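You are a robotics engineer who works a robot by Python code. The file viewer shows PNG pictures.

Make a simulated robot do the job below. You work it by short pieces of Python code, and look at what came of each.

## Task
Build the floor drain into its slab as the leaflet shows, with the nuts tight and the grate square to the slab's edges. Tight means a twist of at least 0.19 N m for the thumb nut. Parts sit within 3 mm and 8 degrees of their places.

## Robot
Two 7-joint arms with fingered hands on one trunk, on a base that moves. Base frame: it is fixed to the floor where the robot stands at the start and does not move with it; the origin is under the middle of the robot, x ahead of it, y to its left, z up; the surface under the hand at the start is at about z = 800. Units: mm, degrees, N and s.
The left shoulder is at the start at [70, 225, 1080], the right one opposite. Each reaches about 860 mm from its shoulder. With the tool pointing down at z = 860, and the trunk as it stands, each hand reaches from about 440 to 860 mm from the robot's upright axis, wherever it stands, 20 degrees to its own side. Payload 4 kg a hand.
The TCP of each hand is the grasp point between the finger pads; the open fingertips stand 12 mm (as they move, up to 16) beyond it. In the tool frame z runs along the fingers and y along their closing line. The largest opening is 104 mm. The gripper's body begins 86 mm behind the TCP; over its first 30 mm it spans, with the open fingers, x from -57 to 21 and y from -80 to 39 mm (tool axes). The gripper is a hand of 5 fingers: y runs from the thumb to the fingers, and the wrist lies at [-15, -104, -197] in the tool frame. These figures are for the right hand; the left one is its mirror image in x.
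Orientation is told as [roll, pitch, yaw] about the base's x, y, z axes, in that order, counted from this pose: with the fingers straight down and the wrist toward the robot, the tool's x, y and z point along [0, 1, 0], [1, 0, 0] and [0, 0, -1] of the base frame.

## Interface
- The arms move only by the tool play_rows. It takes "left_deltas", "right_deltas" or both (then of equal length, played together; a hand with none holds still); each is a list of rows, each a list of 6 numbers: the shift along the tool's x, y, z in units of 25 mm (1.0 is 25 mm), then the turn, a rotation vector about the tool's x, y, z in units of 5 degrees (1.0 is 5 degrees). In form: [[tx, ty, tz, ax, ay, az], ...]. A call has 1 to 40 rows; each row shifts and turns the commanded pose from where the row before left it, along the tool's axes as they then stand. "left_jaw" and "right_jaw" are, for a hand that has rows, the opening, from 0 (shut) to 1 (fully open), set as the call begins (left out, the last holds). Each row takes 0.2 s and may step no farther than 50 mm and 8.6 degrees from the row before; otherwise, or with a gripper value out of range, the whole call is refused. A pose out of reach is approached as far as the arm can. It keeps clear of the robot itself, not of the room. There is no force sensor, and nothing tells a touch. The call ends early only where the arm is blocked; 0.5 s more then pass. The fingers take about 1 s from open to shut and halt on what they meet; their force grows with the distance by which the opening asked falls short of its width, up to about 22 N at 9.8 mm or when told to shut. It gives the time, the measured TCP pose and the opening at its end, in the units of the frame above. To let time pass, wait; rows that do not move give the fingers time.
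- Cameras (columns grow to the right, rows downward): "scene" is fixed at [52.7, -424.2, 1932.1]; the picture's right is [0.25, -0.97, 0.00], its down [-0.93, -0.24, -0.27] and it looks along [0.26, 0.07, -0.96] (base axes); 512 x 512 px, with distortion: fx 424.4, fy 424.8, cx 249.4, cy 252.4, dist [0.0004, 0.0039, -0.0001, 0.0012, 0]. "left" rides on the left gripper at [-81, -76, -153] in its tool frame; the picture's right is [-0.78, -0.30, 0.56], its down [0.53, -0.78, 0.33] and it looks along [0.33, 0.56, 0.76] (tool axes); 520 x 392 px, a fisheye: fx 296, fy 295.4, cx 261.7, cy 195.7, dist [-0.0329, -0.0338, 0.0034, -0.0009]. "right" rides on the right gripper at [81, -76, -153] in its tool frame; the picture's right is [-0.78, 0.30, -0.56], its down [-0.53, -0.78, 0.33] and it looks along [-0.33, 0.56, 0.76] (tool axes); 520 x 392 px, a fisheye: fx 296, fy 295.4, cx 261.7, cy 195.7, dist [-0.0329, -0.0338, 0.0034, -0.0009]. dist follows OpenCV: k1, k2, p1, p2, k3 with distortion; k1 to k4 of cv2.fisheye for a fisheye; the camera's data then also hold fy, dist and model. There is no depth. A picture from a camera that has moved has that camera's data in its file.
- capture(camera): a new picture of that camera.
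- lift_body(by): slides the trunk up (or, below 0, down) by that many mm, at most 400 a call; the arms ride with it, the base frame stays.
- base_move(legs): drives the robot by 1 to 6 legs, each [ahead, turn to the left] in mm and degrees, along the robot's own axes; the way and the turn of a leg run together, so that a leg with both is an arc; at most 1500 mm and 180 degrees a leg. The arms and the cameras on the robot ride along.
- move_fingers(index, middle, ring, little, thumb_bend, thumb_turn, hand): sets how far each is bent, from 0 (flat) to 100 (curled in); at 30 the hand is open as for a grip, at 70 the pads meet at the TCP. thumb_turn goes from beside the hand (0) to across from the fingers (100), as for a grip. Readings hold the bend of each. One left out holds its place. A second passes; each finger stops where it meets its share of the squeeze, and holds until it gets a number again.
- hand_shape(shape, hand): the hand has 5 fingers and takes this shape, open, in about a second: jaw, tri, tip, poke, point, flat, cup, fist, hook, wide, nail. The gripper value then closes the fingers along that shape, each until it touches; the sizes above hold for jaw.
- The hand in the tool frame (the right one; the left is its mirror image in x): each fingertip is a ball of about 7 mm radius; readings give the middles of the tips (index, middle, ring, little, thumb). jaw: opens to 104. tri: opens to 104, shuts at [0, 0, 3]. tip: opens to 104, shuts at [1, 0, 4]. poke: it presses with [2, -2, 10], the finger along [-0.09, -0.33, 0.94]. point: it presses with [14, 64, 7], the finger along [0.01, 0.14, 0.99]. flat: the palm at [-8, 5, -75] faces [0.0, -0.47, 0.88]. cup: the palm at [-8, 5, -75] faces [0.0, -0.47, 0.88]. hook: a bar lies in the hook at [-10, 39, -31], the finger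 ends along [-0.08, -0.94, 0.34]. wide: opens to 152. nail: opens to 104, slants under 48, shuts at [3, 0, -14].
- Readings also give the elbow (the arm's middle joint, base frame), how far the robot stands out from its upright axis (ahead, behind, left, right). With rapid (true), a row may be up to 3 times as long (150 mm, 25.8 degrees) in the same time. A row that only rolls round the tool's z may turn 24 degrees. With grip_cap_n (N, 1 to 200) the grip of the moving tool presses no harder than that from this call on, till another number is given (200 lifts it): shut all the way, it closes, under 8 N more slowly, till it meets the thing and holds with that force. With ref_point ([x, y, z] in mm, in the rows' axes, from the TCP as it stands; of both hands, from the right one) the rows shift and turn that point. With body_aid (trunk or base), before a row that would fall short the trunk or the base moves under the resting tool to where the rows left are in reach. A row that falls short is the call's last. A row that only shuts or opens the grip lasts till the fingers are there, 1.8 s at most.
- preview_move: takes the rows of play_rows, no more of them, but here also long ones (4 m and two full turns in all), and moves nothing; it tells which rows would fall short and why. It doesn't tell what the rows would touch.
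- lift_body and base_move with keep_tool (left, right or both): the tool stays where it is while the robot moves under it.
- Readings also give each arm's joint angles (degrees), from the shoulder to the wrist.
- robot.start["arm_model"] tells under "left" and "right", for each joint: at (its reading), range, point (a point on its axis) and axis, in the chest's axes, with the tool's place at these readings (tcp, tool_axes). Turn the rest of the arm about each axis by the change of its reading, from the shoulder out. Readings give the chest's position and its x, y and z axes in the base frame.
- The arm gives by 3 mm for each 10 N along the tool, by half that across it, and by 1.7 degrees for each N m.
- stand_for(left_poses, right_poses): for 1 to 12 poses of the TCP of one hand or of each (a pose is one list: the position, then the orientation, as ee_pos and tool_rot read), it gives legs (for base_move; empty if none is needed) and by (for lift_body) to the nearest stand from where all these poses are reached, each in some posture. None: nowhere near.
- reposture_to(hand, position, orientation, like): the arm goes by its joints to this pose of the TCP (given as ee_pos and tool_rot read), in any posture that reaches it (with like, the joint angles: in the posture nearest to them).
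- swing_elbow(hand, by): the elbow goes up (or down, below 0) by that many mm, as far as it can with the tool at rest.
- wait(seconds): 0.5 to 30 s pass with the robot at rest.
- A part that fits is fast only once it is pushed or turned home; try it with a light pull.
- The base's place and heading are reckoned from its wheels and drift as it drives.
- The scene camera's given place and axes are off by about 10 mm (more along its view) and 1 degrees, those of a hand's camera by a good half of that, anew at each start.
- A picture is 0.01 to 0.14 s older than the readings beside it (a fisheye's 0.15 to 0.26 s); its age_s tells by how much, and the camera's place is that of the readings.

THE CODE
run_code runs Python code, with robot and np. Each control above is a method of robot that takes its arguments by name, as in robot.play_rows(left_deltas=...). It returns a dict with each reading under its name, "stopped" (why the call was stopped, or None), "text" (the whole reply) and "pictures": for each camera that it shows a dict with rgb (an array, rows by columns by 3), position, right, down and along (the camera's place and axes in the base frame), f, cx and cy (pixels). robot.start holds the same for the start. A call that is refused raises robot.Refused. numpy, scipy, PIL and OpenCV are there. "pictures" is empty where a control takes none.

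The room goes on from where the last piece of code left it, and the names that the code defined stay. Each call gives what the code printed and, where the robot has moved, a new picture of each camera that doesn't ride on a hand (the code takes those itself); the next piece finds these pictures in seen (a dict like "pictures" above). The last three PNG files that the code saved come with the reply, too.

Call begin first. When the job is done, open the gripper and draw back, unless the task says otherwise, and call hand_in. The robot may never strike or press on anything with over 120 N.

Request:
begin()

```text
The code runs in /workdir/runs/start0.
time_s: 0.0
left_ee_pos: [568.1, -76.0, 1151.8]
left_tool_rot: [0.1, 0.0, -0.1]
left_grip_width: 103.9
left_shape: jaw
left_bend: [30.0, 30.0, 30.0, 30.0, 30.0, 97.0]
left_fingertips: [[-5.7, 58.1, 2.8], [10.6, 59.1, 3.8], [27.5, 60.2, 0.7], [43.3, 57.1, -19.3], [0.3, -59.4, 1.9]]
left_joint angles: [119.9, 1.2, -82.8, 67.0, -99.2, 93.7, -114.9]
left_elbow: [355.1, 210.3, 1249.8]
right_ee_pos: [322.5, -490.1, 1039.7]
right_tool_rot: [0.1, 0.0, 0.1]
right_grip_width: 103.8
right_shape: jaw
right_bend: [30.0, 30.0, 30.0, 30.0, 30.0, 97.0]
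right_fingertips: [[5.4, 57.6, 3.3], [-10.9, 58.8, 3.6], [-28.2, 59.0, -0.2], [-42.3, 57.6, -19.0], [-0.2, -58.9, 2.4]]
right_joint angles: [-11.6, 68.0, 67.5, 120.4, 85.5, -111.5, 10.5]
right_elbow: [55.3, -539.5, 971.7]
trunk travel left (down, up): [-575.0, 365.0]
robot x, y, heading: [4.1, -1.8, -0.2]
stands out: [644.0, 270.0, 308.0, 599.0]
chest position: [0.5, -0.7, 1080.3]
chest axes: [[1.0, 0.0, -0.0001], [0.0, 1.0, 0.0002], [0.0001, -0.0002, 1.0]]
at 0 s; pictures: scene
```

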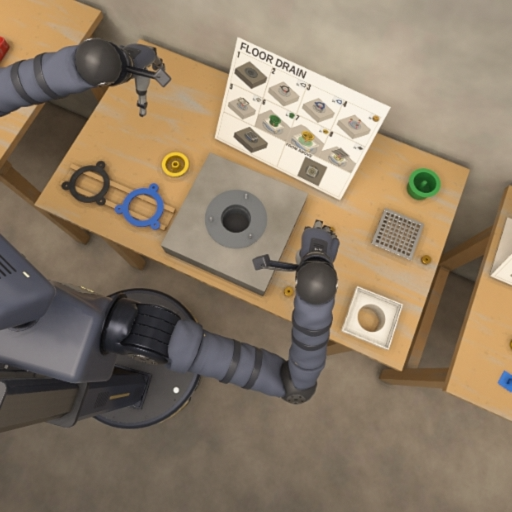

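```python
from PIL import Image
import json
print(robot.start.keys())
print(robot.start['arm_model'])
def save(p,name,scale=1,crop=None):
    im=Image.fromarray(p['rgb'] if isinstance(p,dict) else p)
    if crop: im=im.crop(crop)
    if scale!=1: im=im.resize((int(im.width*scale),int(im.height*scale)),Image.LANCZOS)
    im.save(name)
s=robot.capture(camera='scene')
print({k:v for k,v in s['pictures']['scene'].items() if k!='rgb'})
save(s['pictures']['scene'],'s.png',2.5)
for c in ['left','right']:
    r=robot.capture(camera=c)
    print({k:v for k,v in r['pictures'][c].items() if k!='rgb'})
    save(r['pictures'][c],c+'.png',2)
```

```text
dict_keys(['stopped', 'text', 'time_s', 'left_ee_pos', 'left_tool_rot', 'left_grip_width', 'left_shape', 'left_bend', 'left_fingertips', 'left_joint angles', 'left_elbow', 'right_ee_pos', 'right_tool_rot', 'right_grip_width', 'right_shape', 'right_bend', 'right_fingertips', 'right_joint angles', 'right_elbow', 'trunk travel left (down, up)', 'robot x, y, heading', 'stands out', 'chest position', 'chest axes', 'pictures', 'arm_model'])
{'left': {'at': [119.94, 1.17, -82.81, 67.01, -99.25, 93.72, -114.9], 'range': [[-66.0, 170.0], [-23.0, 147.0], [-147.0, 147.0], [2.0, 144.0], [-164.0, 164.0], [-115.0, 115.0], [-172.0, 172.0]], 'point': [[69.8, 155.2, 0.0], [69.8, 225.2, 0.0], [155.6, 227.3, 49.4], [354.8, 212.2, 167.1], [400.6, 130.5, 205.6], [463.2, -60.2, 269.7], [496.3, -60.2, 225.8]], 'axis': [[0.0, -1.0, 0.0002], [-0.4993, 0.0002, 0.8665], [-0.8663, -0.0206, -0.4991], [0.4975, -0.1254, -0.8583], [-0.297, 0.9051, -0.3044], [0.7245, 0.4212, 0.5456], [-0.6015, -0.0004, 0.7989]], 'slides': [False, False, False, False, False, False, False], 'tcp': [567.5, -75.2, 72.4], 'tool_axes': [[-0.0004, 1.0, 0.0002], [1.0, 0.0004, -0.0004], [-0.0004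, 0.0002, -1.0]]}, 'right': {'at': [-11.64, 67.96, 67.54, 120.39, 85.54, -111.49, 10.52], 'range': [[-66.0, 170.0], [-23.0, 147.0], [-147.0, 147.0], [2.0, 144.0], [-164.0, 164.0], [-115.0, 115.0], [-172.0, 172.0]], 'point': [[69.8, -154.8, 0.1], [69.8, -224.8, 0.1], [62.4, -316.5, -36.2], [55.8, -537.6, -105.8], [110.6, -540.2, -20.8], [218.2, -504.4, 156.9], [251.3, -504.4, 113.0]], 'axis': [[0.0, -1.0, 0.0002], [-0.9795, 0.0, 0.2017], [-0.0757, -0.927, -0.3673], [-0.8337, -0.1432, 0.5333], [0.5101, 0.1701, 0.8431], [0.146, -0.9831, 0.11], [0.6019, 0.0001, -0.7986]], 'slides': [False, False, False, False, False, False, False], 'tcp': [322.6, -489.4, -40.3], 'tool_axes': [[-0.0002, 1.0, -0.0001], [1.0, 0.0002, 0.0001], [0.0001, -0.0001, -1.0]]}}
{'position': array([  52.7, -424.2, 1932.1]), 'right': array([ 0.2496, -0.9684,  0.    ]), 'down': array([-0.9323, -0.2403, -0.2704]), 'along': array([ 0.2619,  0.0675, -0.9627]), 'f': 424.4, 'cx': 249.4, 'cy': 252.4, 'fy': 424.8, 'dist': array([ 0.0004,  0.0039, -0.0001,  0.0012,  0.    ]), 'model': 'radial', 'age_s': 0.02}
{'position': array([ 492.1, -156.7, 1306.5]), 'right': array([-0.2948, -0.7762, -0.5573]), 'down': array([-0.7775,  0.5339, -0.3322]), 'along': array([ 0.5555,  0.3354, -0.7609]), 'f': 296.0, 'cx': 261.7, 'cy': 195.7, 'fy': 295.4, 'dist': array([-0.0329, -0.0338,  0.0034, -0.0009]), 'model': 'fisheye', 'age_s': 0.214}
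{'position': array([ 245. , -409.8, 1192.3]), 'right': array([ 0.2955, -0.7765,  0.5566]), 'down': array([-0.7768, -0.5344, -0.3332]), 'along': array([ 0.5562, -0.3339, -0.7611]), 'f': 296.0, 'cx': 261.7, 'cy': 195.7, 'fy': 295.4, 'dist': array([-0.0329, -0.0338,  0.0034, -0.0009]), 'model': 'fisheye', 'age_s': 0.221}
at 0 s; pictures: s.png, left.png, right.png
```

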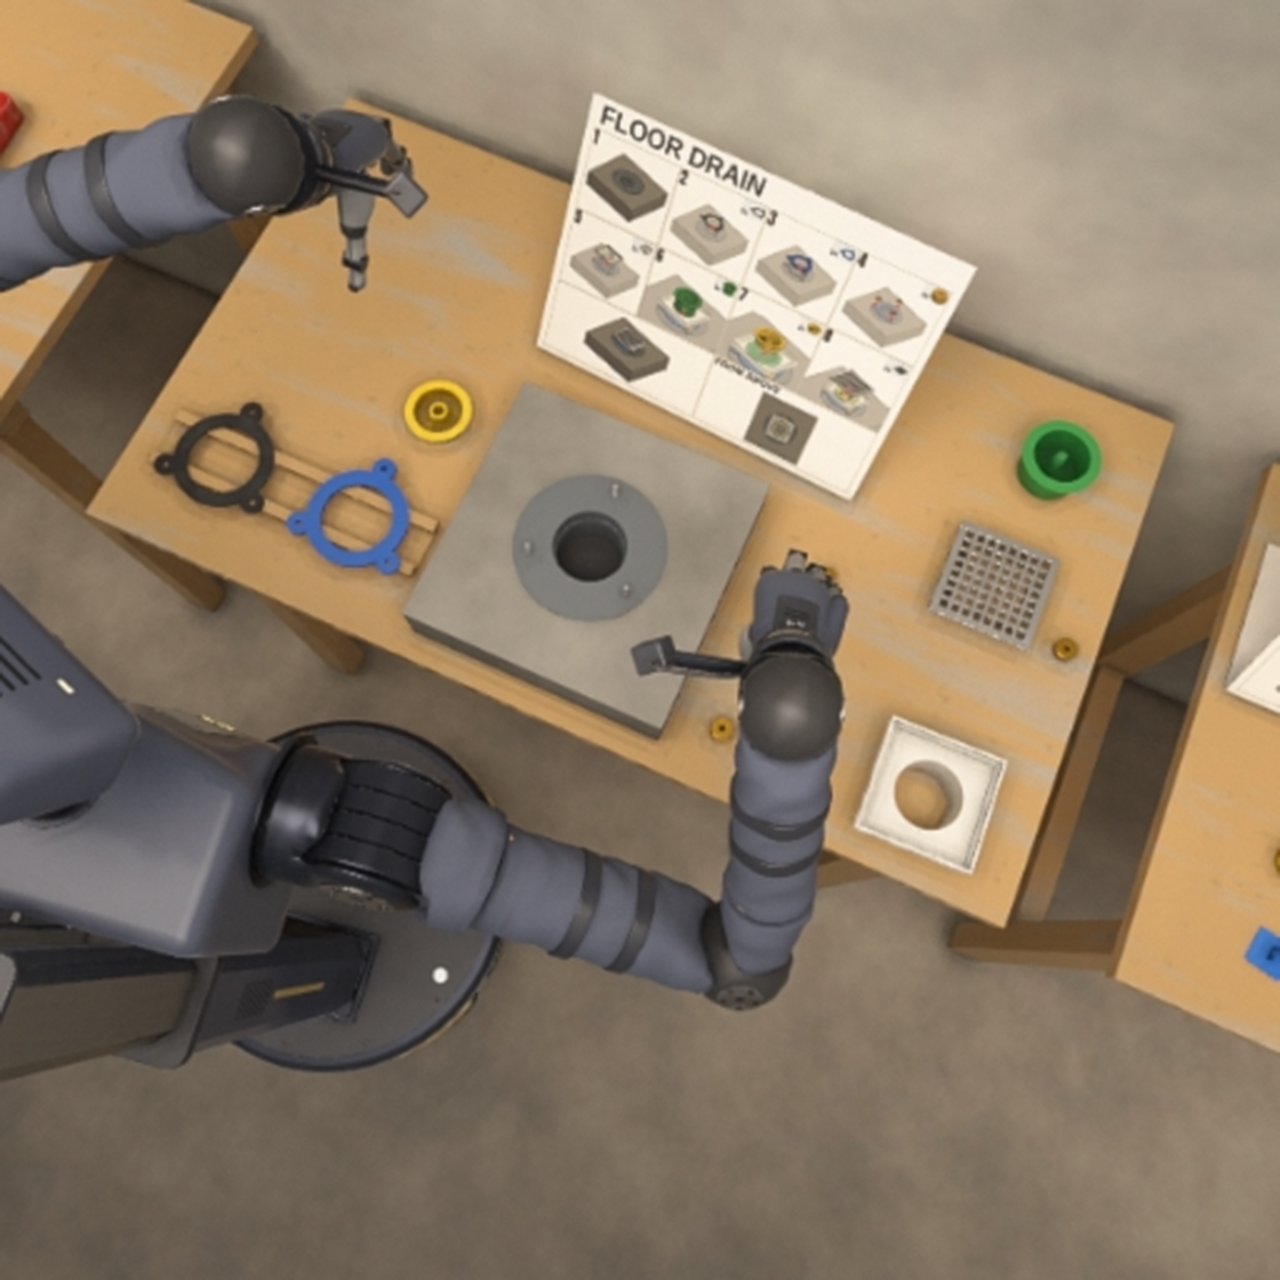

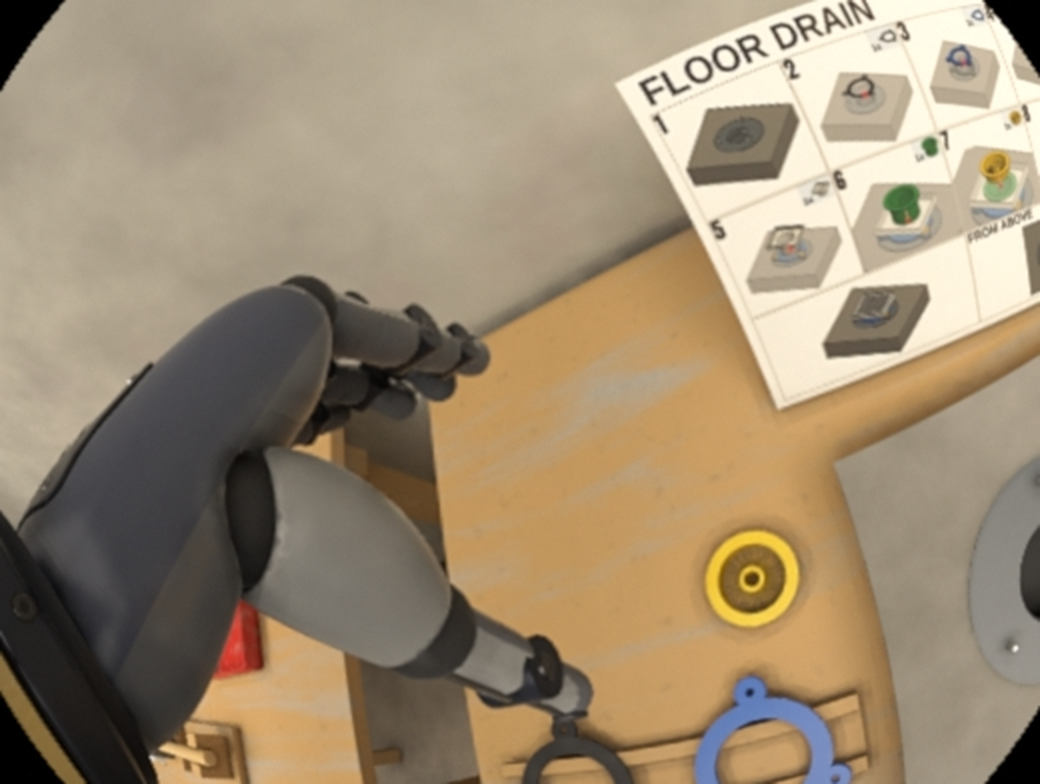

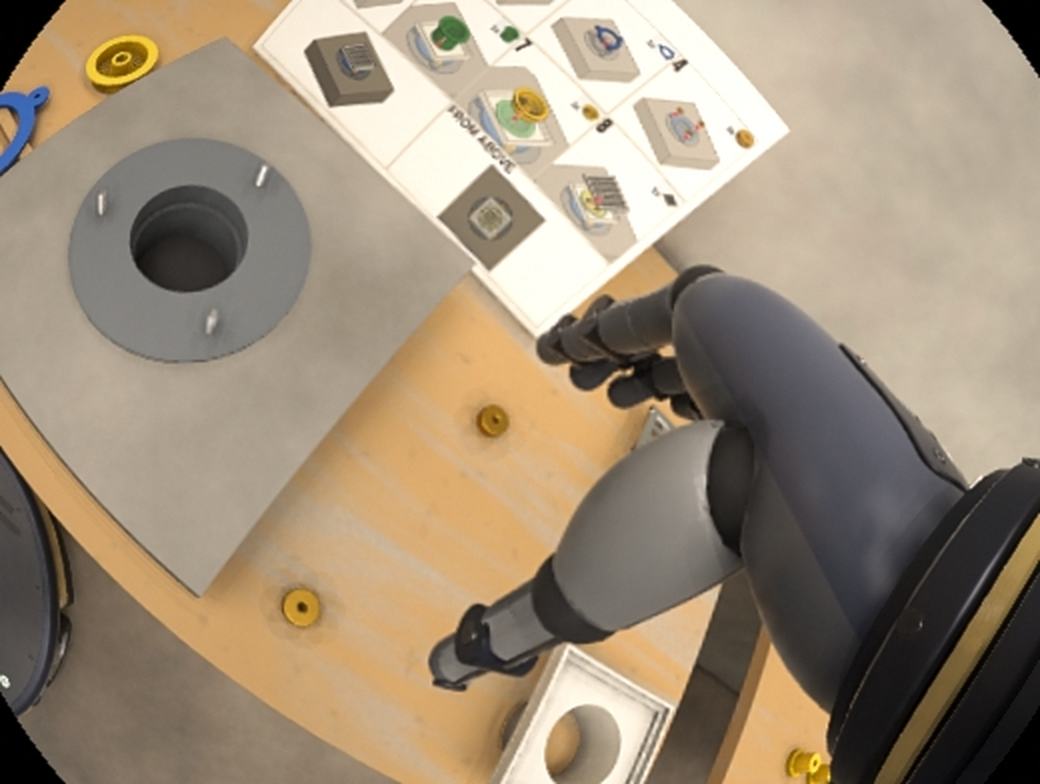

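```python
lib = r'''
import numpy as np, cv2
from PIL import Image, ImageDraw
from scipy.spatial.transform import Rotation as Rot
np.set_printoptions(precision=2,suppress=True,linewidth=160)
R0=np.array([[0,1,0],[1,0,0],[0,0,-1.]]).T
def rpy2R(r): return Rot.from_euler('xyz',r,degrees=True).as_matrix()@R0
def R2rpy(R): return Rot.from_matrix(R@R0.T).as_euler('xyz',degrees=True)
def Rz(a): return Rot.from_euler('z',a,degrees=True).as_matrix()
def Rv(v): return Rot.from_rotvec(np.radians(np.array(v,float))).as_matrix()
def camR(p): return np.array([p['right'],p['down'],p['along']]).T
def Kof(p): return np.array([[p['f'],0,p['cx']],[0,p['fy'],p['cy']],[0,0,1.]])
def ray(p,uv):
    uv=np.array(uv,float).reshape(-1,1,2)
    if p['model']=='fisheye':
        x=(uv[:,0,0]-p['cx'])/p['f']; y=(uv[:,0,1]-p['cy'])/p['fy']
        rd=np.hypot(x,y)+1e-12; th=rd.copy(); k=p['dist']
        for i in range(20):
            f=th*(1+k[0]*th**2+k[1]*th**4+k[2]*th**6+k[3]*th**8)-rd
            df=1+3*k[0]*th**2+5*k[1]*th**4+7*k[2]*th**6+9*k[3]*th**8
            th=th-f/df
        d=np.c_[np.sin(th)*x/rd,np.sin(th)*y/rd,np.cos(th)]
    else:
        n=cv2.undistortPoints(uv,Kof(p),np.array(p['dist'])).reshape(-1,2)
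        d=np.c_[n,np.ones(len(n))]
    d=d@camR(p).T
    return d/np.linalg.norm(d,axis=1,keepdims=True)
def onz(p,uv,z):
    d=ray(p,uv); o=np.array(p['position'])
    r=o+d*((z-o[2])/d[:,2])[:,None]
    return r[0] if np.ndim(uv)==1 else r
def proj(p,X):
    one=np.ndim(X)==1
    X=np.array(X,float).reshape(-1,3)
    c=(X-p['position'])@np.linalg.inv(camR(p)).T
    if p['model']=='fisheye':
        r=np.hypot(c[:,0],c[:,1])+1e-12; th=np.arctan2(r,c[:,2]); k=p['dist']
        rd=th*(1+k[0]*th**2+k[1]*th**4+k[2]*th**6+k[3]*th**8)
        rd=np.where(th>1.45,10,rd)
        uv=np.c_[p['cx']+p['f']*rd*c[:,0]/r,p['cy']+p['fy']*rd*c[:,1]/r]
    else:
        uv=cv2.projectPoints(c,np.zeros(3),np.zeros(3),Kof(p),np.array(p['dist']))[0].reshape(-1,2)
    return uv[0] if one else uv
def tri(obs):
    A=np.zeros((3,3));b=np.zeros(3)
    for p,uv in obs:
        d=ray(p,uv)[0];M=np.eye(3)-np.outer(d,d);A+=M;b+=M@p['position']
    X=np.linalg.solve(A,b)
    return X,[np.round(proj(p,X)-uv,1) for p,uv in obs]
def save(p,name,scale=1,crop=None):
    im=Image.fromarray(p['rgb'] if isinstance(p,dict) else p)
    if crop: im=im.crop(crop)
    if scale!=1: im=im.resize((int(im.width*scale),int(im.height*scale)),Image.BICUBIC)
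    im.save(name)
def planeview(p,o,ex,ey,w,h,res):
    # image with centre o, right=ex, down=ey, size w,h mm; res px/mm
    W,H=int(w*res),int(h*res)
    u,v=np.meshgrid((np.arange(W)-W/2)/res,(np.arange(H)-H/2)/res)
    X=np.array(o,float)+u[...,None]*np.array(ex,float)+v[...,None]*np.array(ey,float)
    uv=proj(p,X.reshape(-1,3)).reshape(H,W,2).astype(np.float32)
    return cv2.remap(p['rgb'],uv[...,0],uv[...,1],cv2.INTER_CUBIC)
def ortho(p,c,w=200,res=4,grid=20,h=None):
    # top view: up=+x, left=+y
    h=h or w
    im=planeview(p,c,[0,-1,0],[-1,0,0],w,h,res).copy()
    H,W=im.shape[:2]
    if grid:
        ov=im.copy()
        for x in np.arange(np.ceil((c[0]-h/2)/grid)*grid,c[0]+h/2,grid):
            r=int(round(H/2-(x-c[0])*res)); cv2.line(ov,(0,r),(W,r),(0,255,255),1)
            cv2.putText(im,'%d'%x,(2,r-2),0,0.4,(255,0,0),1);cv2.putText(ov,'%d'%x,(2,r-2),0,0.4,(255,0,0),1)
        for y in np.arange(np.ceil((c[1]-w/2)/grid)*grid,c[1]+w/2,grid):
            q=int(round(W/2-(y-c[1])*res)); cv2.line(ov,(q,0),(q,H),(0,255,255),1)
            cv2.putText(im,'%d'%y,(q+2,12),0,0.4,(255,0,0),1);cv2.putText(ov,'%d'%y,(q+2,12),0,0.4,(255,0,0),1)
        im=cv2.addWeighted(im,0.7,ov,0.3,0)
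    return im
'''
open('lib.py','w').write(lib); exec(lib)
S0=s['pictures']['scene']
pts={'flange':(590,547),'yellow':(438,411),'black':(223,460),'blue':(357,517),'green':(1060,458),'grate':(994,585),'nut1':(1065,649),'nut2':(721,728),'frame':(930,793),'leafBL':(538,345),'leafBR':(851,498),'tabNL':(88,512),'tabNR':(1005,925),'tabFR':(1173,425),'tabFL':(350,100),'slab1':(527,384),'slab2':(768,487),'slab3':(660,725),'slab4':(405,612)}
for k,v in pts.items(): print(k,onz(S0,np.array(v)/2.5,800),onz(S0,np.array(v)/2.5,850))
save(ortho(S0,[450,-380,800],w=1100,res=1,grid=100,h=800),'o.png')
```

```text
flange [ 446.89 -283.37  800.  ] [ 429.48 -289.59  850.  ]
yellow [566.41 -66.16 800.  ] [543.72 -81.97 850.  ]
black [444.1  157.42 800.  ] [426.81 131.74 850.  ]
blue [415.58 -15.86 800.  ] [399.55 -33.9  850.  ]
green [ 688.63 -782.9   800.  ] [ 660.54 -767.06  850.  ]
grate [ 516.1  -733.48  800.  ] [ 495.63 -719.82  850.  ]
nut1 [ 462.09 -820.8   800.  ] [ 444.01 -803.29  850.  ]
nut2 [ 281.66 -473.96  800.  ] [ 271.54 -471.76  850.  ]
frame [ 268.99 -704.48  800.  ] [ 259.44 -692.1   850.  ]
leafBL [ 679.7  -156.59  800.  ] [ 652.01 -168.41  850.  ]
leafBR [ 579.29 -558.12  800.  ] [ 556.03 -552.21  850.  ]
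tabNL [344.43 284.78 800.  ] [331.55 253.47 850.  ]
tabNR [ 154.89 -802.36  800.  ] [ 150.38 -785.66  850.  ]
tabFR [ 763.22 -904.58  800.  ] [ 731.84 -883.36  850.  ]
tabFL [960.54 174.53 800.  ] [920.44 148.09 850.  ]
slab1 [ 626.47 -158.03  800.  ] [ 601.12 -169.78  850.  ]
slab2 [ 568.88 -462.99  800.  ] [ 546.08 -461.27  850.  ]
slab3 [ 268.38 -409.36  800.  ] [ 258.86 -410.02  850.  ]
slab4 [ 321.16 -103.46  800.  ] [ 309.31 -117.63  850.  ]
at 0 s; pictures: o.png
```

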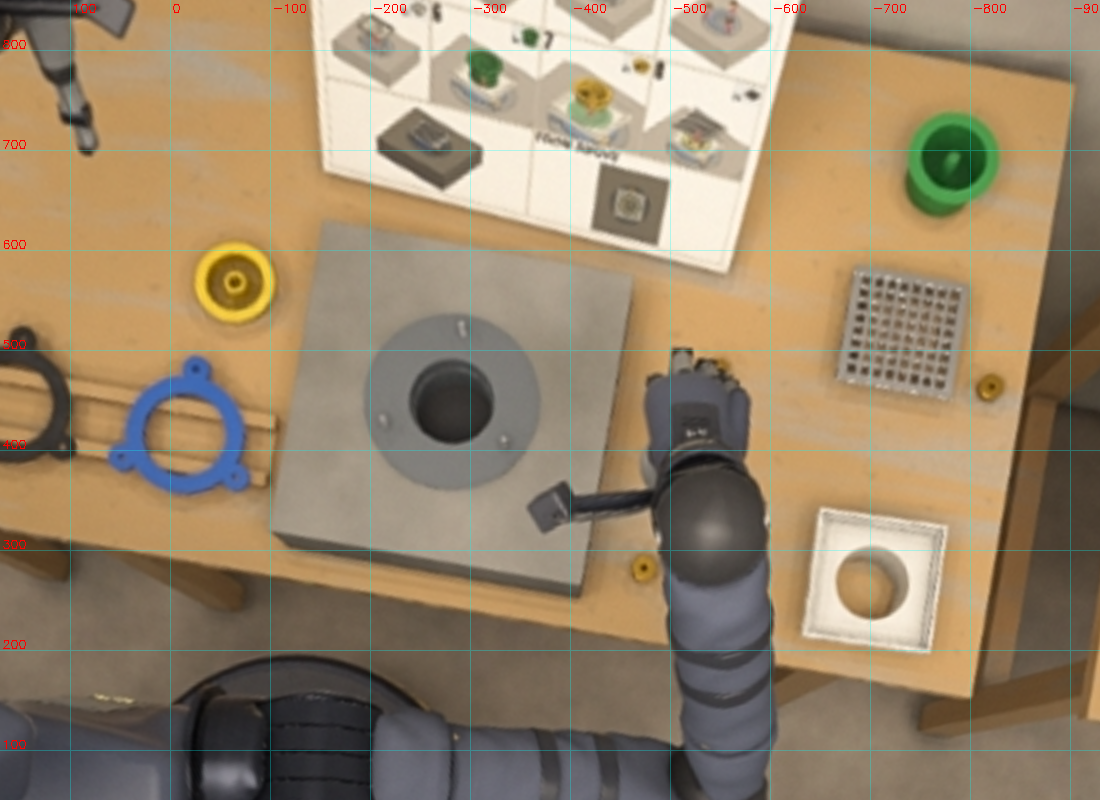

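```python
L0=robot.capture(camera='left')['pictures']['left']; Rr0=robot.capture(camera='right')['pictures']['right']
a=np.array
TL=tri([(S0,a([595,94])/2.5),(L0,a([616,84])/2)]);print(TL)
TR=tri([(S0,a([976,268])/2.5),(Rr0,a([789,130])/2)]);print(TR)
BL=tri([(S0,a([538,345])/2.5),(L0,a([779,408])/2),(Rr0,a([254,47])/2)]);print(BL)
BR=tri([(S0,a([851,498])/2.5),(Rr0,a([537,337])/2)]);print(BR)
print('slab1',tri([(S0,a([527,384])/2.5),(L0,a([834,462])/2),(Rr0,a([226,38])/2)]))
print('slab2',tri([(S0,a([768,487])/2.5),(Rr0,a([474,264])/2)]))
print('nut2',tri([(S0,a([721,728])/2.5),(Rr0,a([301,607])/2)]))
print('yellow',tri([(S0,a([438,411])/2.5),(L0,a([752,579])/2),(Rr0,a([121,59])/2)]))
lib2=r'''
ST={}
def upd(r):
    for k,v in r.items():
        if k not in('text','pictures'): ST[k]=v
    if r.get('stopped'): print('STOPPED:',r['stopped'])
    return r
def pose(h): return np.array(ST[h+'_ee_pos'],float),rpy2R(ST[h+'_tool_rot'])
def show(h=None):
    for hh in ([h] if h else ['left','right']):
        print(hh,ST[hh+'_ee_pos'],ST[hh+'_tool_rot'],'w',ST[hh+'_grip_width'],'J',ST[hh+'_joint angles'],'elb',ST[hh+'_elbow'],'t',ST['time_s'])
def mkrows(p0,Ra,p1,Rb,step=30,astep=7,n=None):
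    p0=np.array(p0,float);p1=np.array(p1,float)
    rv=Rot.from_matrix(Ra.T@Rb).as_rotvec()
    if n is None: n=int(max(1,np.ceil(np.linalg.norm(p1-p0)/step),np.ceil(np.degrees(np.linalg.norm(rv))/astep)))
    rows=[]
    for i in range(n):
        Ri=Ra@Rot.from_rotvec(rv*i/n).as_matrix()
        rows.append(list(map(float,np.r_[Ri.T@(p1-p0)/n/25,np.degrees(rv)/n/5])))
    return rows
def asR(R,h):
    if R is None: return pose(h)[1]
    R=np.array(R,float)
    return rpy2R(R) if R.shape==(3,) else R
def play(h,rows,jaw=None,**kw):
    for i in range(0,len(rows),40):
        a={h+'_deltas':rows[i:i+40]}
        if jaw is not None and i==0: a[h+'_jaw']=float(jaw)
        r=upd(robot.play_rows(**a,**kw))
        if r.get('stopped'): break
    return r
def goto(h,p,R=None,step=30,astep=7,jaw=None,**kw):
    p0,Ra=pose(h); Rb=asR(R,h)
    r=play(h,mkrows(p0,Ra,p,Rb,step,astep),jaw,**kw)
    q,Rq=pose(h); e=np.linalg.norm(q-p); ea=np.degrees(np.linalg.norm(Rot.from_matrix(Rq.T@Rb).as_rotvec()))
    if e>2.5 or ea>1.5: print('  goto err %.1f mm %.1f deg'%(e,ea),q-np.array(p))
    return r
def prev(h,*wps):
    p0,Ra=pose(h);rows=[]
    for p,R in wps:
        Rb=Ra if R is None else asR(R,h); rows+=mkrows(p0,Ra,p,Rb,100,20); p0,Ra=p,Rb
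    r=robot.preview_move(**{h+'_deltas':rows}); return r['text']
def cap(c):
    r=robot.capture(camera=c); return r['pictures'][c]
CAMT={'right':(np.array([81,-76,-153.]),np.array([[-0.78,0.30,-0.56],[-0.53,-0.78,0.33],[-0.33,0.56,0.76]]).T),
      'left':(np.array([-81,-76,-153.]),np.array([[-0.78,-0.30,0.56],[0.53,-0.78,0.33],[0.33,0.56,0.76]]).T)}
'''
open('lib2.py','w').write(lib2); exec(lib2); upd(robot.start); show()
print(robot.capture(camera='right').keys())
```

```text
(array([ 803.73, -198.55, 1085.17]), [array([-1.3, -2.5]), array([4.9, 1.2])])
(array([ 703.65, -596.54, 1074.87]), [array([1.3, 1. ]), array([-1.1, -2. ])])
(array([ 682.86, -162.8 ,  806.96]), [array([ 2.1, -1.7]), array([ 1. , -0.1]), array([-4. ,  0.3])])
(array([ 558.28, -555.72,  840.77]), [array([0.7, 0.9]), array([-0.7, -1.7])])
slab1 (array([ 596.77, -178.37,  873.54]), [array([ 1.8, -2.1]), array([ 1.4, -0.3]), array([-4.6,  1. ])])
slab2 (array([ 517.52, -463.52,  908.93]), [array([1.5, 1. ]), array([-2. , -2.7])])
nut2 (array([ 275.02, -474.31,  854.48]), [array([ 1.4, -1.4]), array([-3.6,  2.1])])
yellow (array([562.81, -75.28, 818.67]), [array([ 1.6, -1.2]), array([ 0.6, -1.9]), array([-4.1,  1.1])])
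left [568.1, -76.0, 1151.8] [0.1, 0.0, -0.1] w 103.9 J [119.9, 1.2, -82.8, 67.0, -99.2, 93.7, -114.9] elb [355.1, 210.3, 1249.8] t 0.0
right [322.5, -490.1, 1039.7] [0.1, 0.0, 0.1] w 103.8 J [-11.6, 68.0, 67.5, 120.4, 85.5, -111.5, 10.5] elb [55.3, -539.5, 971.7] t 0.0
dict_keys(['stopped', 'text', 'taken', 'pictures'])
at 0 s; pictures: none, as the robot has not moved
```

```python
upd(robot.hand_shape(shape='fist',hand='right'))
LC=a([688,-378,945.]); Ln=a([-0.88,0.23,0.42]); Ln/=np.linalg.norm(Ln)
R=rpy2R([0,-35,-10])
campos=LC+a([0,0,10])+Ln*290
p=campos-R@CAMT['right'][0]; print(p)
print(prev('right',(p,R)))
goto('right',p,R); show('right')
P1=cap('right'); save(P1,'r.png',2.5)
```

```text
[ 566.94 -417.24  994.84]
every row is in reach
right fingertips at the last pose, as now bent (base frame): [[533.0, -405.0, 1035.0], [528.0, -420.0, 1035.0], [522.0, -434.0, 1037.0], [517.0, -446.0, 1039.0], [577.0, -398.0, 1023.0]]
right [567.9, -419.0, 995.1] [-0.2, -34.8, -10.0] w 0.0 J [-18.0, 95.8, 18.2, 121.8, 27.6, -45.5, 75.5] elb [101.6, -552.5, 1111.6] t 4.0
at 4 s; pictures: scene, r.png
```

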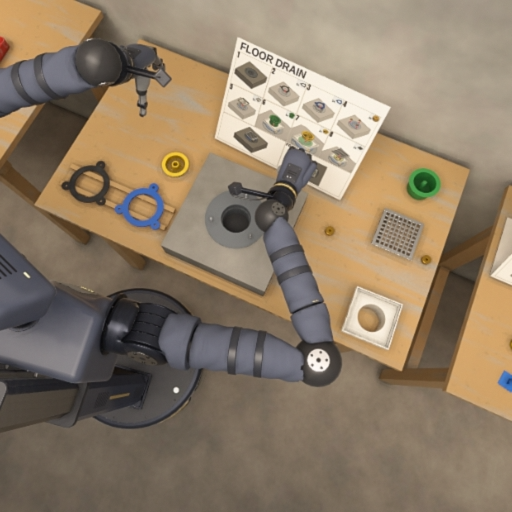

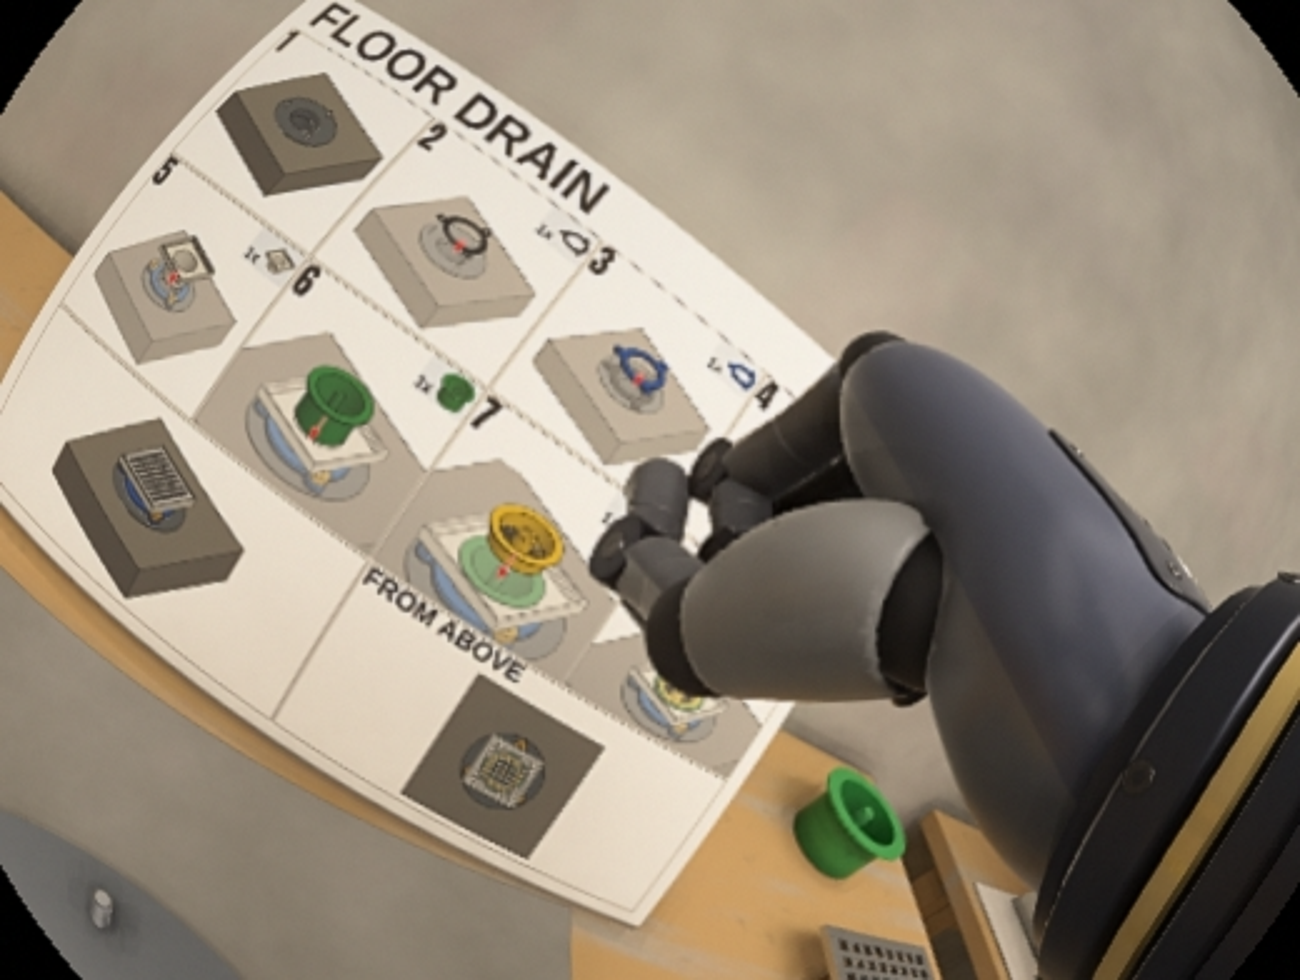

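```python
Lex=a([-0.25,-0.968,0]);Lex/=np.linalg.norm(Lex); Ley=np.cross(Lex,Ln); print(Ley)
p2=p+Lex*150-Ln*20
goto('right',p2,R); show('right')
P2=cap('right'); save(P2,'r.png',2.5)
save(planeview(P1,LC,Lex,Ley,460,360,3),'l1.png'); save(planeview(P2,LC,Lex,Ley,460,360,3),'l2.png')
```

```text
[-0.41  0.1  -0.91]
right [545.1, -567.7, 986.5] [0.0, -35.1, -10.1] w 0.0 J [-21.6, 72.4, 38.3, 104.1, 57.1, -38.9, 19.9] elb [52.7, -543.1, 991.2] t 5.7
at 6 s; pictures: scene, r.png, l1.png, l2.png
```

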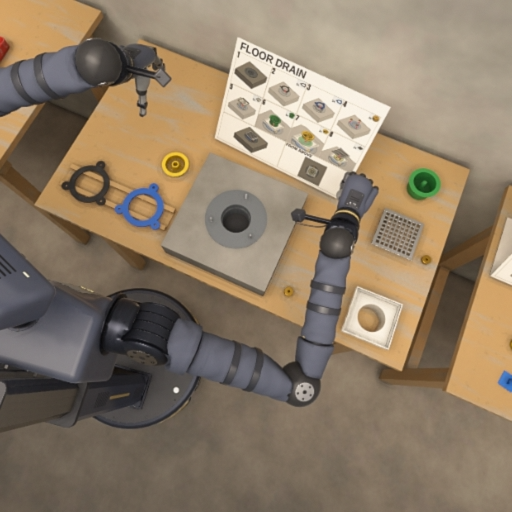

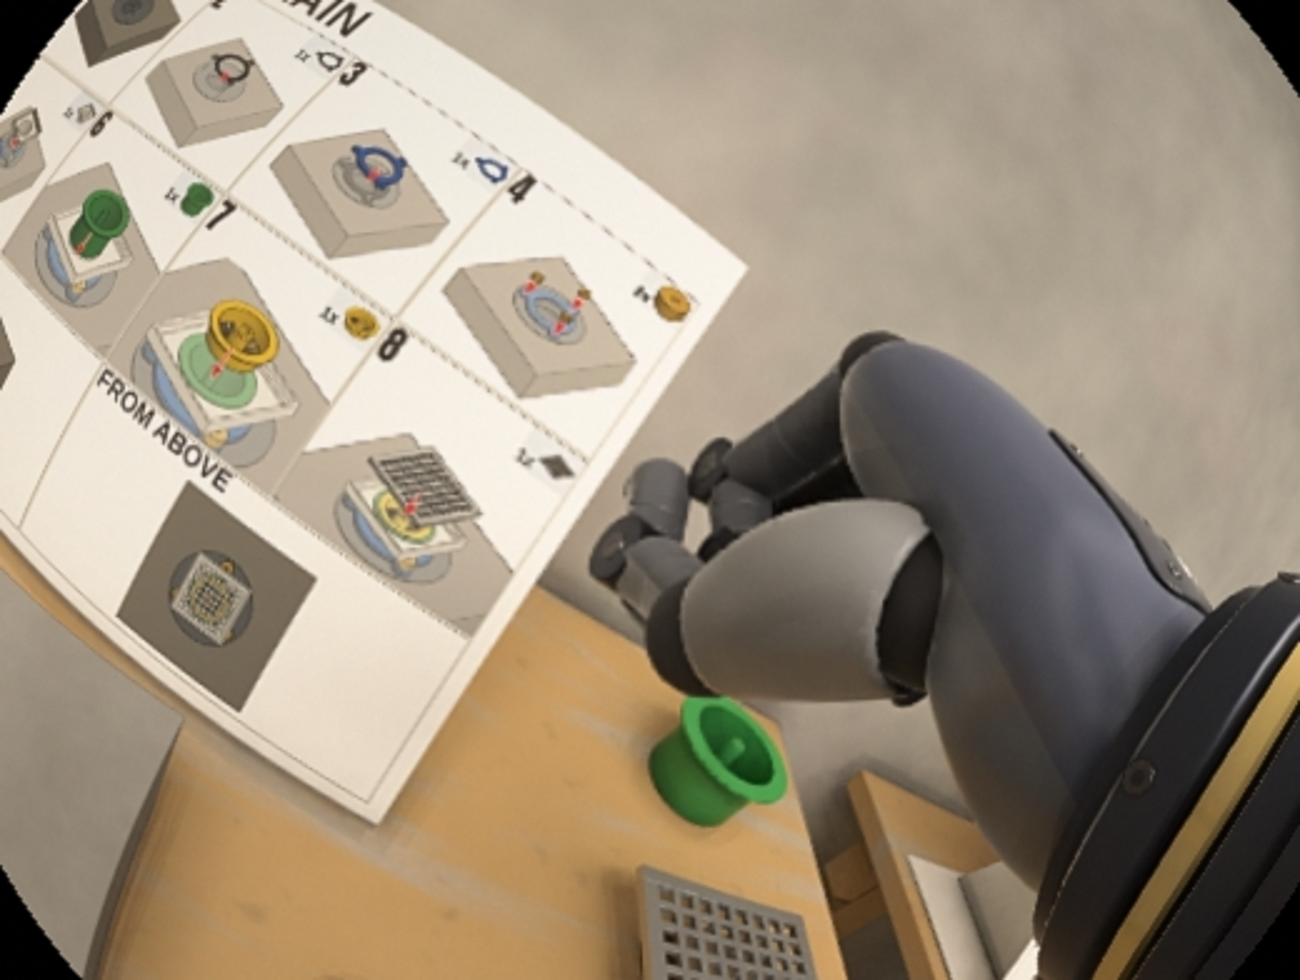

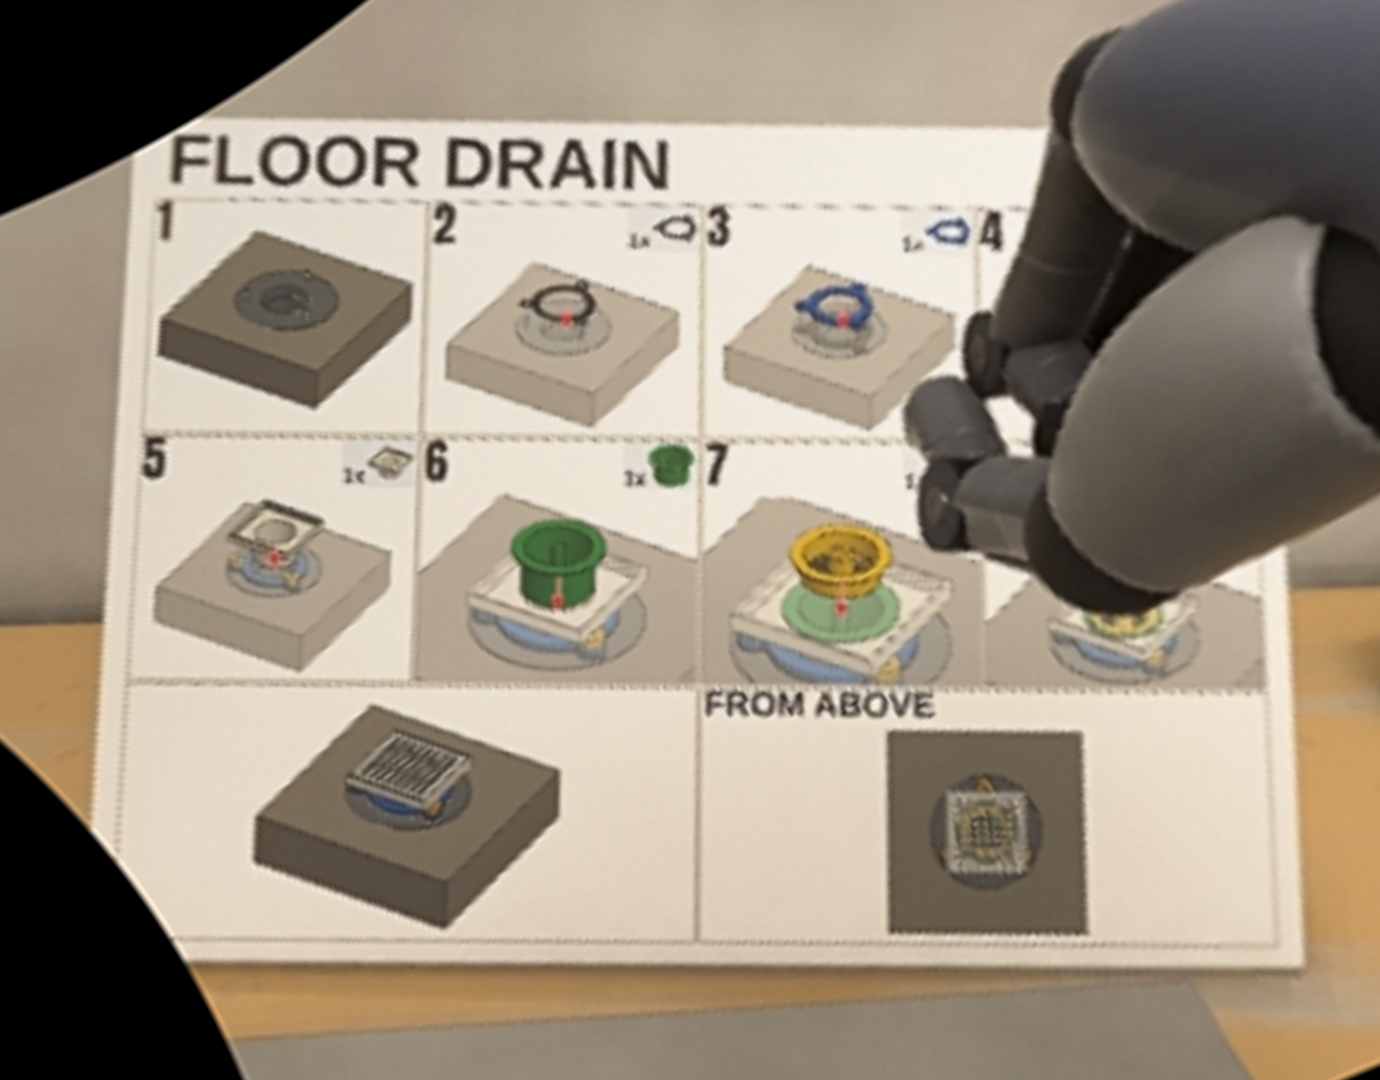

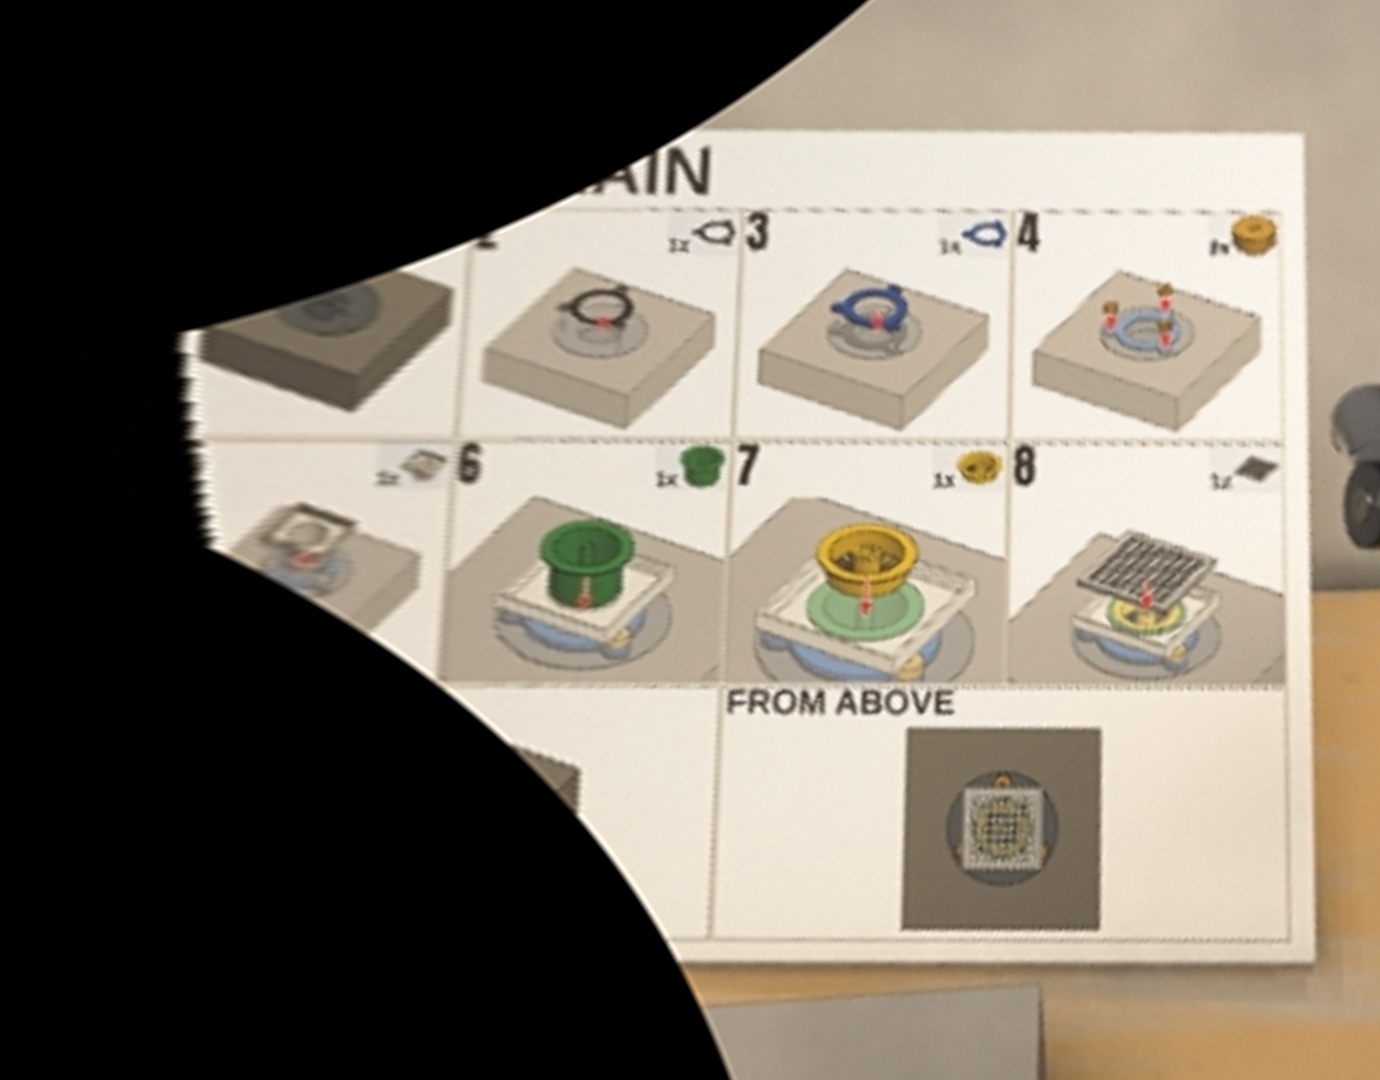

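```python
def pv2w(o,ex,ey,w,h,res,uv): return a(o)+ex*(uv[0]-w*res/2)/res+ey*(uv[1]-h*res/2)/res
prs=[((703,437),(735,440)),((697,688),(722,684)),((889,732),(907,728)),((1088,933),(1101,930)),((1303,968),(1314,962)),((425,436),(456,438)),((703,203),(743,210)),((1266,692),(1286,686))]
Q=[]
for u1,u2 in prs:
    X,e=tri([(P1,proj(P1,pv2w(LC,Lex,Ley,460,360,3,u1))),(P2,proj(P2,pv2w(LC,Lex,Ley,460,360,3,u2)))]);Q.append(X);print(X,e)
Q=a(Q);c=Q.mean(0);n=np.linalg.svd(Q-c)[2][2];n*=np.sign(n@Ln);print(c,n,(Q-c)@n)
LC2=LC-n*((LC-c)@n);Ln2=n;Lex2=np.cross([0,0,1],n);Lex2/=np.linalg.norm(Lex2);Ley2=np.cross(Lex2,n);print(LC2,Lex2,Ley2)
corn=a([[x,y,z] for x in(-58,28) for y in(-52,41) for z in(-129,-12)])
print('hand depth beyond camera',max(((corn-CAMT['right'][0])@R.T)@-n))
```

```text
[ 720.16 -390.95  968.53] [array([-0.2,  0.3]), array([ 0.2, -0.3])]
[ 680.67 -378.53  891.02] [array([ 0.3, -0.5]), array([-0.3,  0.5])]
[ 654.37 -440.5   879.73] [array([ 0.3, -0.5]), array([-0.3,  0.5])]
[ 607.   -498.16  818.74] [array([ 0.1, -0.2]), array([-0.1,  0.3])]
[ 583.69 -567.9   808.67] [array([ 0.2, -0.5]), array([-0.3,  0.6])]
[ 743.63 -294.87  969.56] [array([-0.1,  0.2]), array([ 0.1, -0.2])]
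[ 759.82 -401.21 1043.52] [array([-0.5,  0.6]), array([ 0.5, -0.6])]
[ 629.13 -570.73  891.09] [array([ 0.4, -0.7]), array([-0.5,  0.8])]
[ 672.31 -442.86  908.86] [-0.85  0.22  0.48] [-0.54 -1.71  1.68 -0.07 -0.31  0.94 -0.26  0.27]
[ 703.46 -381.96  936.21] [-0.25 -0.97  0.  ] [-0.47  0.12 -0.88]
hand depth beyond camera 186.97601853182255
at 6 s; pictures: none, as the robot has not moved
```

```python
ims=[]
PL=[]
for u,v in [(130,-50),(20,-40),(-120,-20)]:
    tgt=LC2+Lex2*u+Ley2*v
    pp=tgt+Ln2*215-R@CAMT['right'][0]
    print(pp,prev('right',(pp,R))[:200])
    goto('right',pp,R); P=cap('right'); PL.append(P)
    save(planeview(P,tgt+Ley2*10,Lex2,Ley2,230,200,5),'l%d.png'%len(PL))
show('right')
```

```text
[ 645.77 -572.95 1001.97] every row is in reach
right fingertips at the last pose, as now bent (base frame): [[612.0, -558.0, 1046.0], [607.0, -574.0, 1045.0], [601.0, -588.0, 1047.0], [595.0, -599.0, 1050.0], [655.0, -552.0, 
  goto err 2.8 mm 0.1 deg [ 1.63  2.25 -0.17]
[ 668.4  -465.19  993.21] every row is in reach
right fingertips at the last pose, as now bent (base frame): [[632.0, -453.0, 1038.0], [628.0, -468.0, 1036.0], [621.0, -482.0, 1038.0], [616.0, -494.0, 1042.0], [675.0, -446.0, 
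  goto err 3.0 mm 0.3 deg [ 1.2  -2.01  1.89]
[ 693.81 -327.18  975.69] every row is in reach
right fingertips at the last pose, as now bent (base frame): [[657.0, -313.0, 1019.0], [652.0, -328.0, 1017.0], [646.0, -342.0, 1019.0], [640.0, -353.0, 1023.0], [700.0, -306.0, 
right [692.4, -326.0, 974.5] [0.0, -35.1, -10.2] w 0.0 J [-54.6, 129.9, 40.6, 102.5, 20.8, -46.0, 106.1] elb [258.9, -471.0, 1196.9] t 10.3
at 10 s; pictures: scene, l1.png, l2.png, l3.png
```

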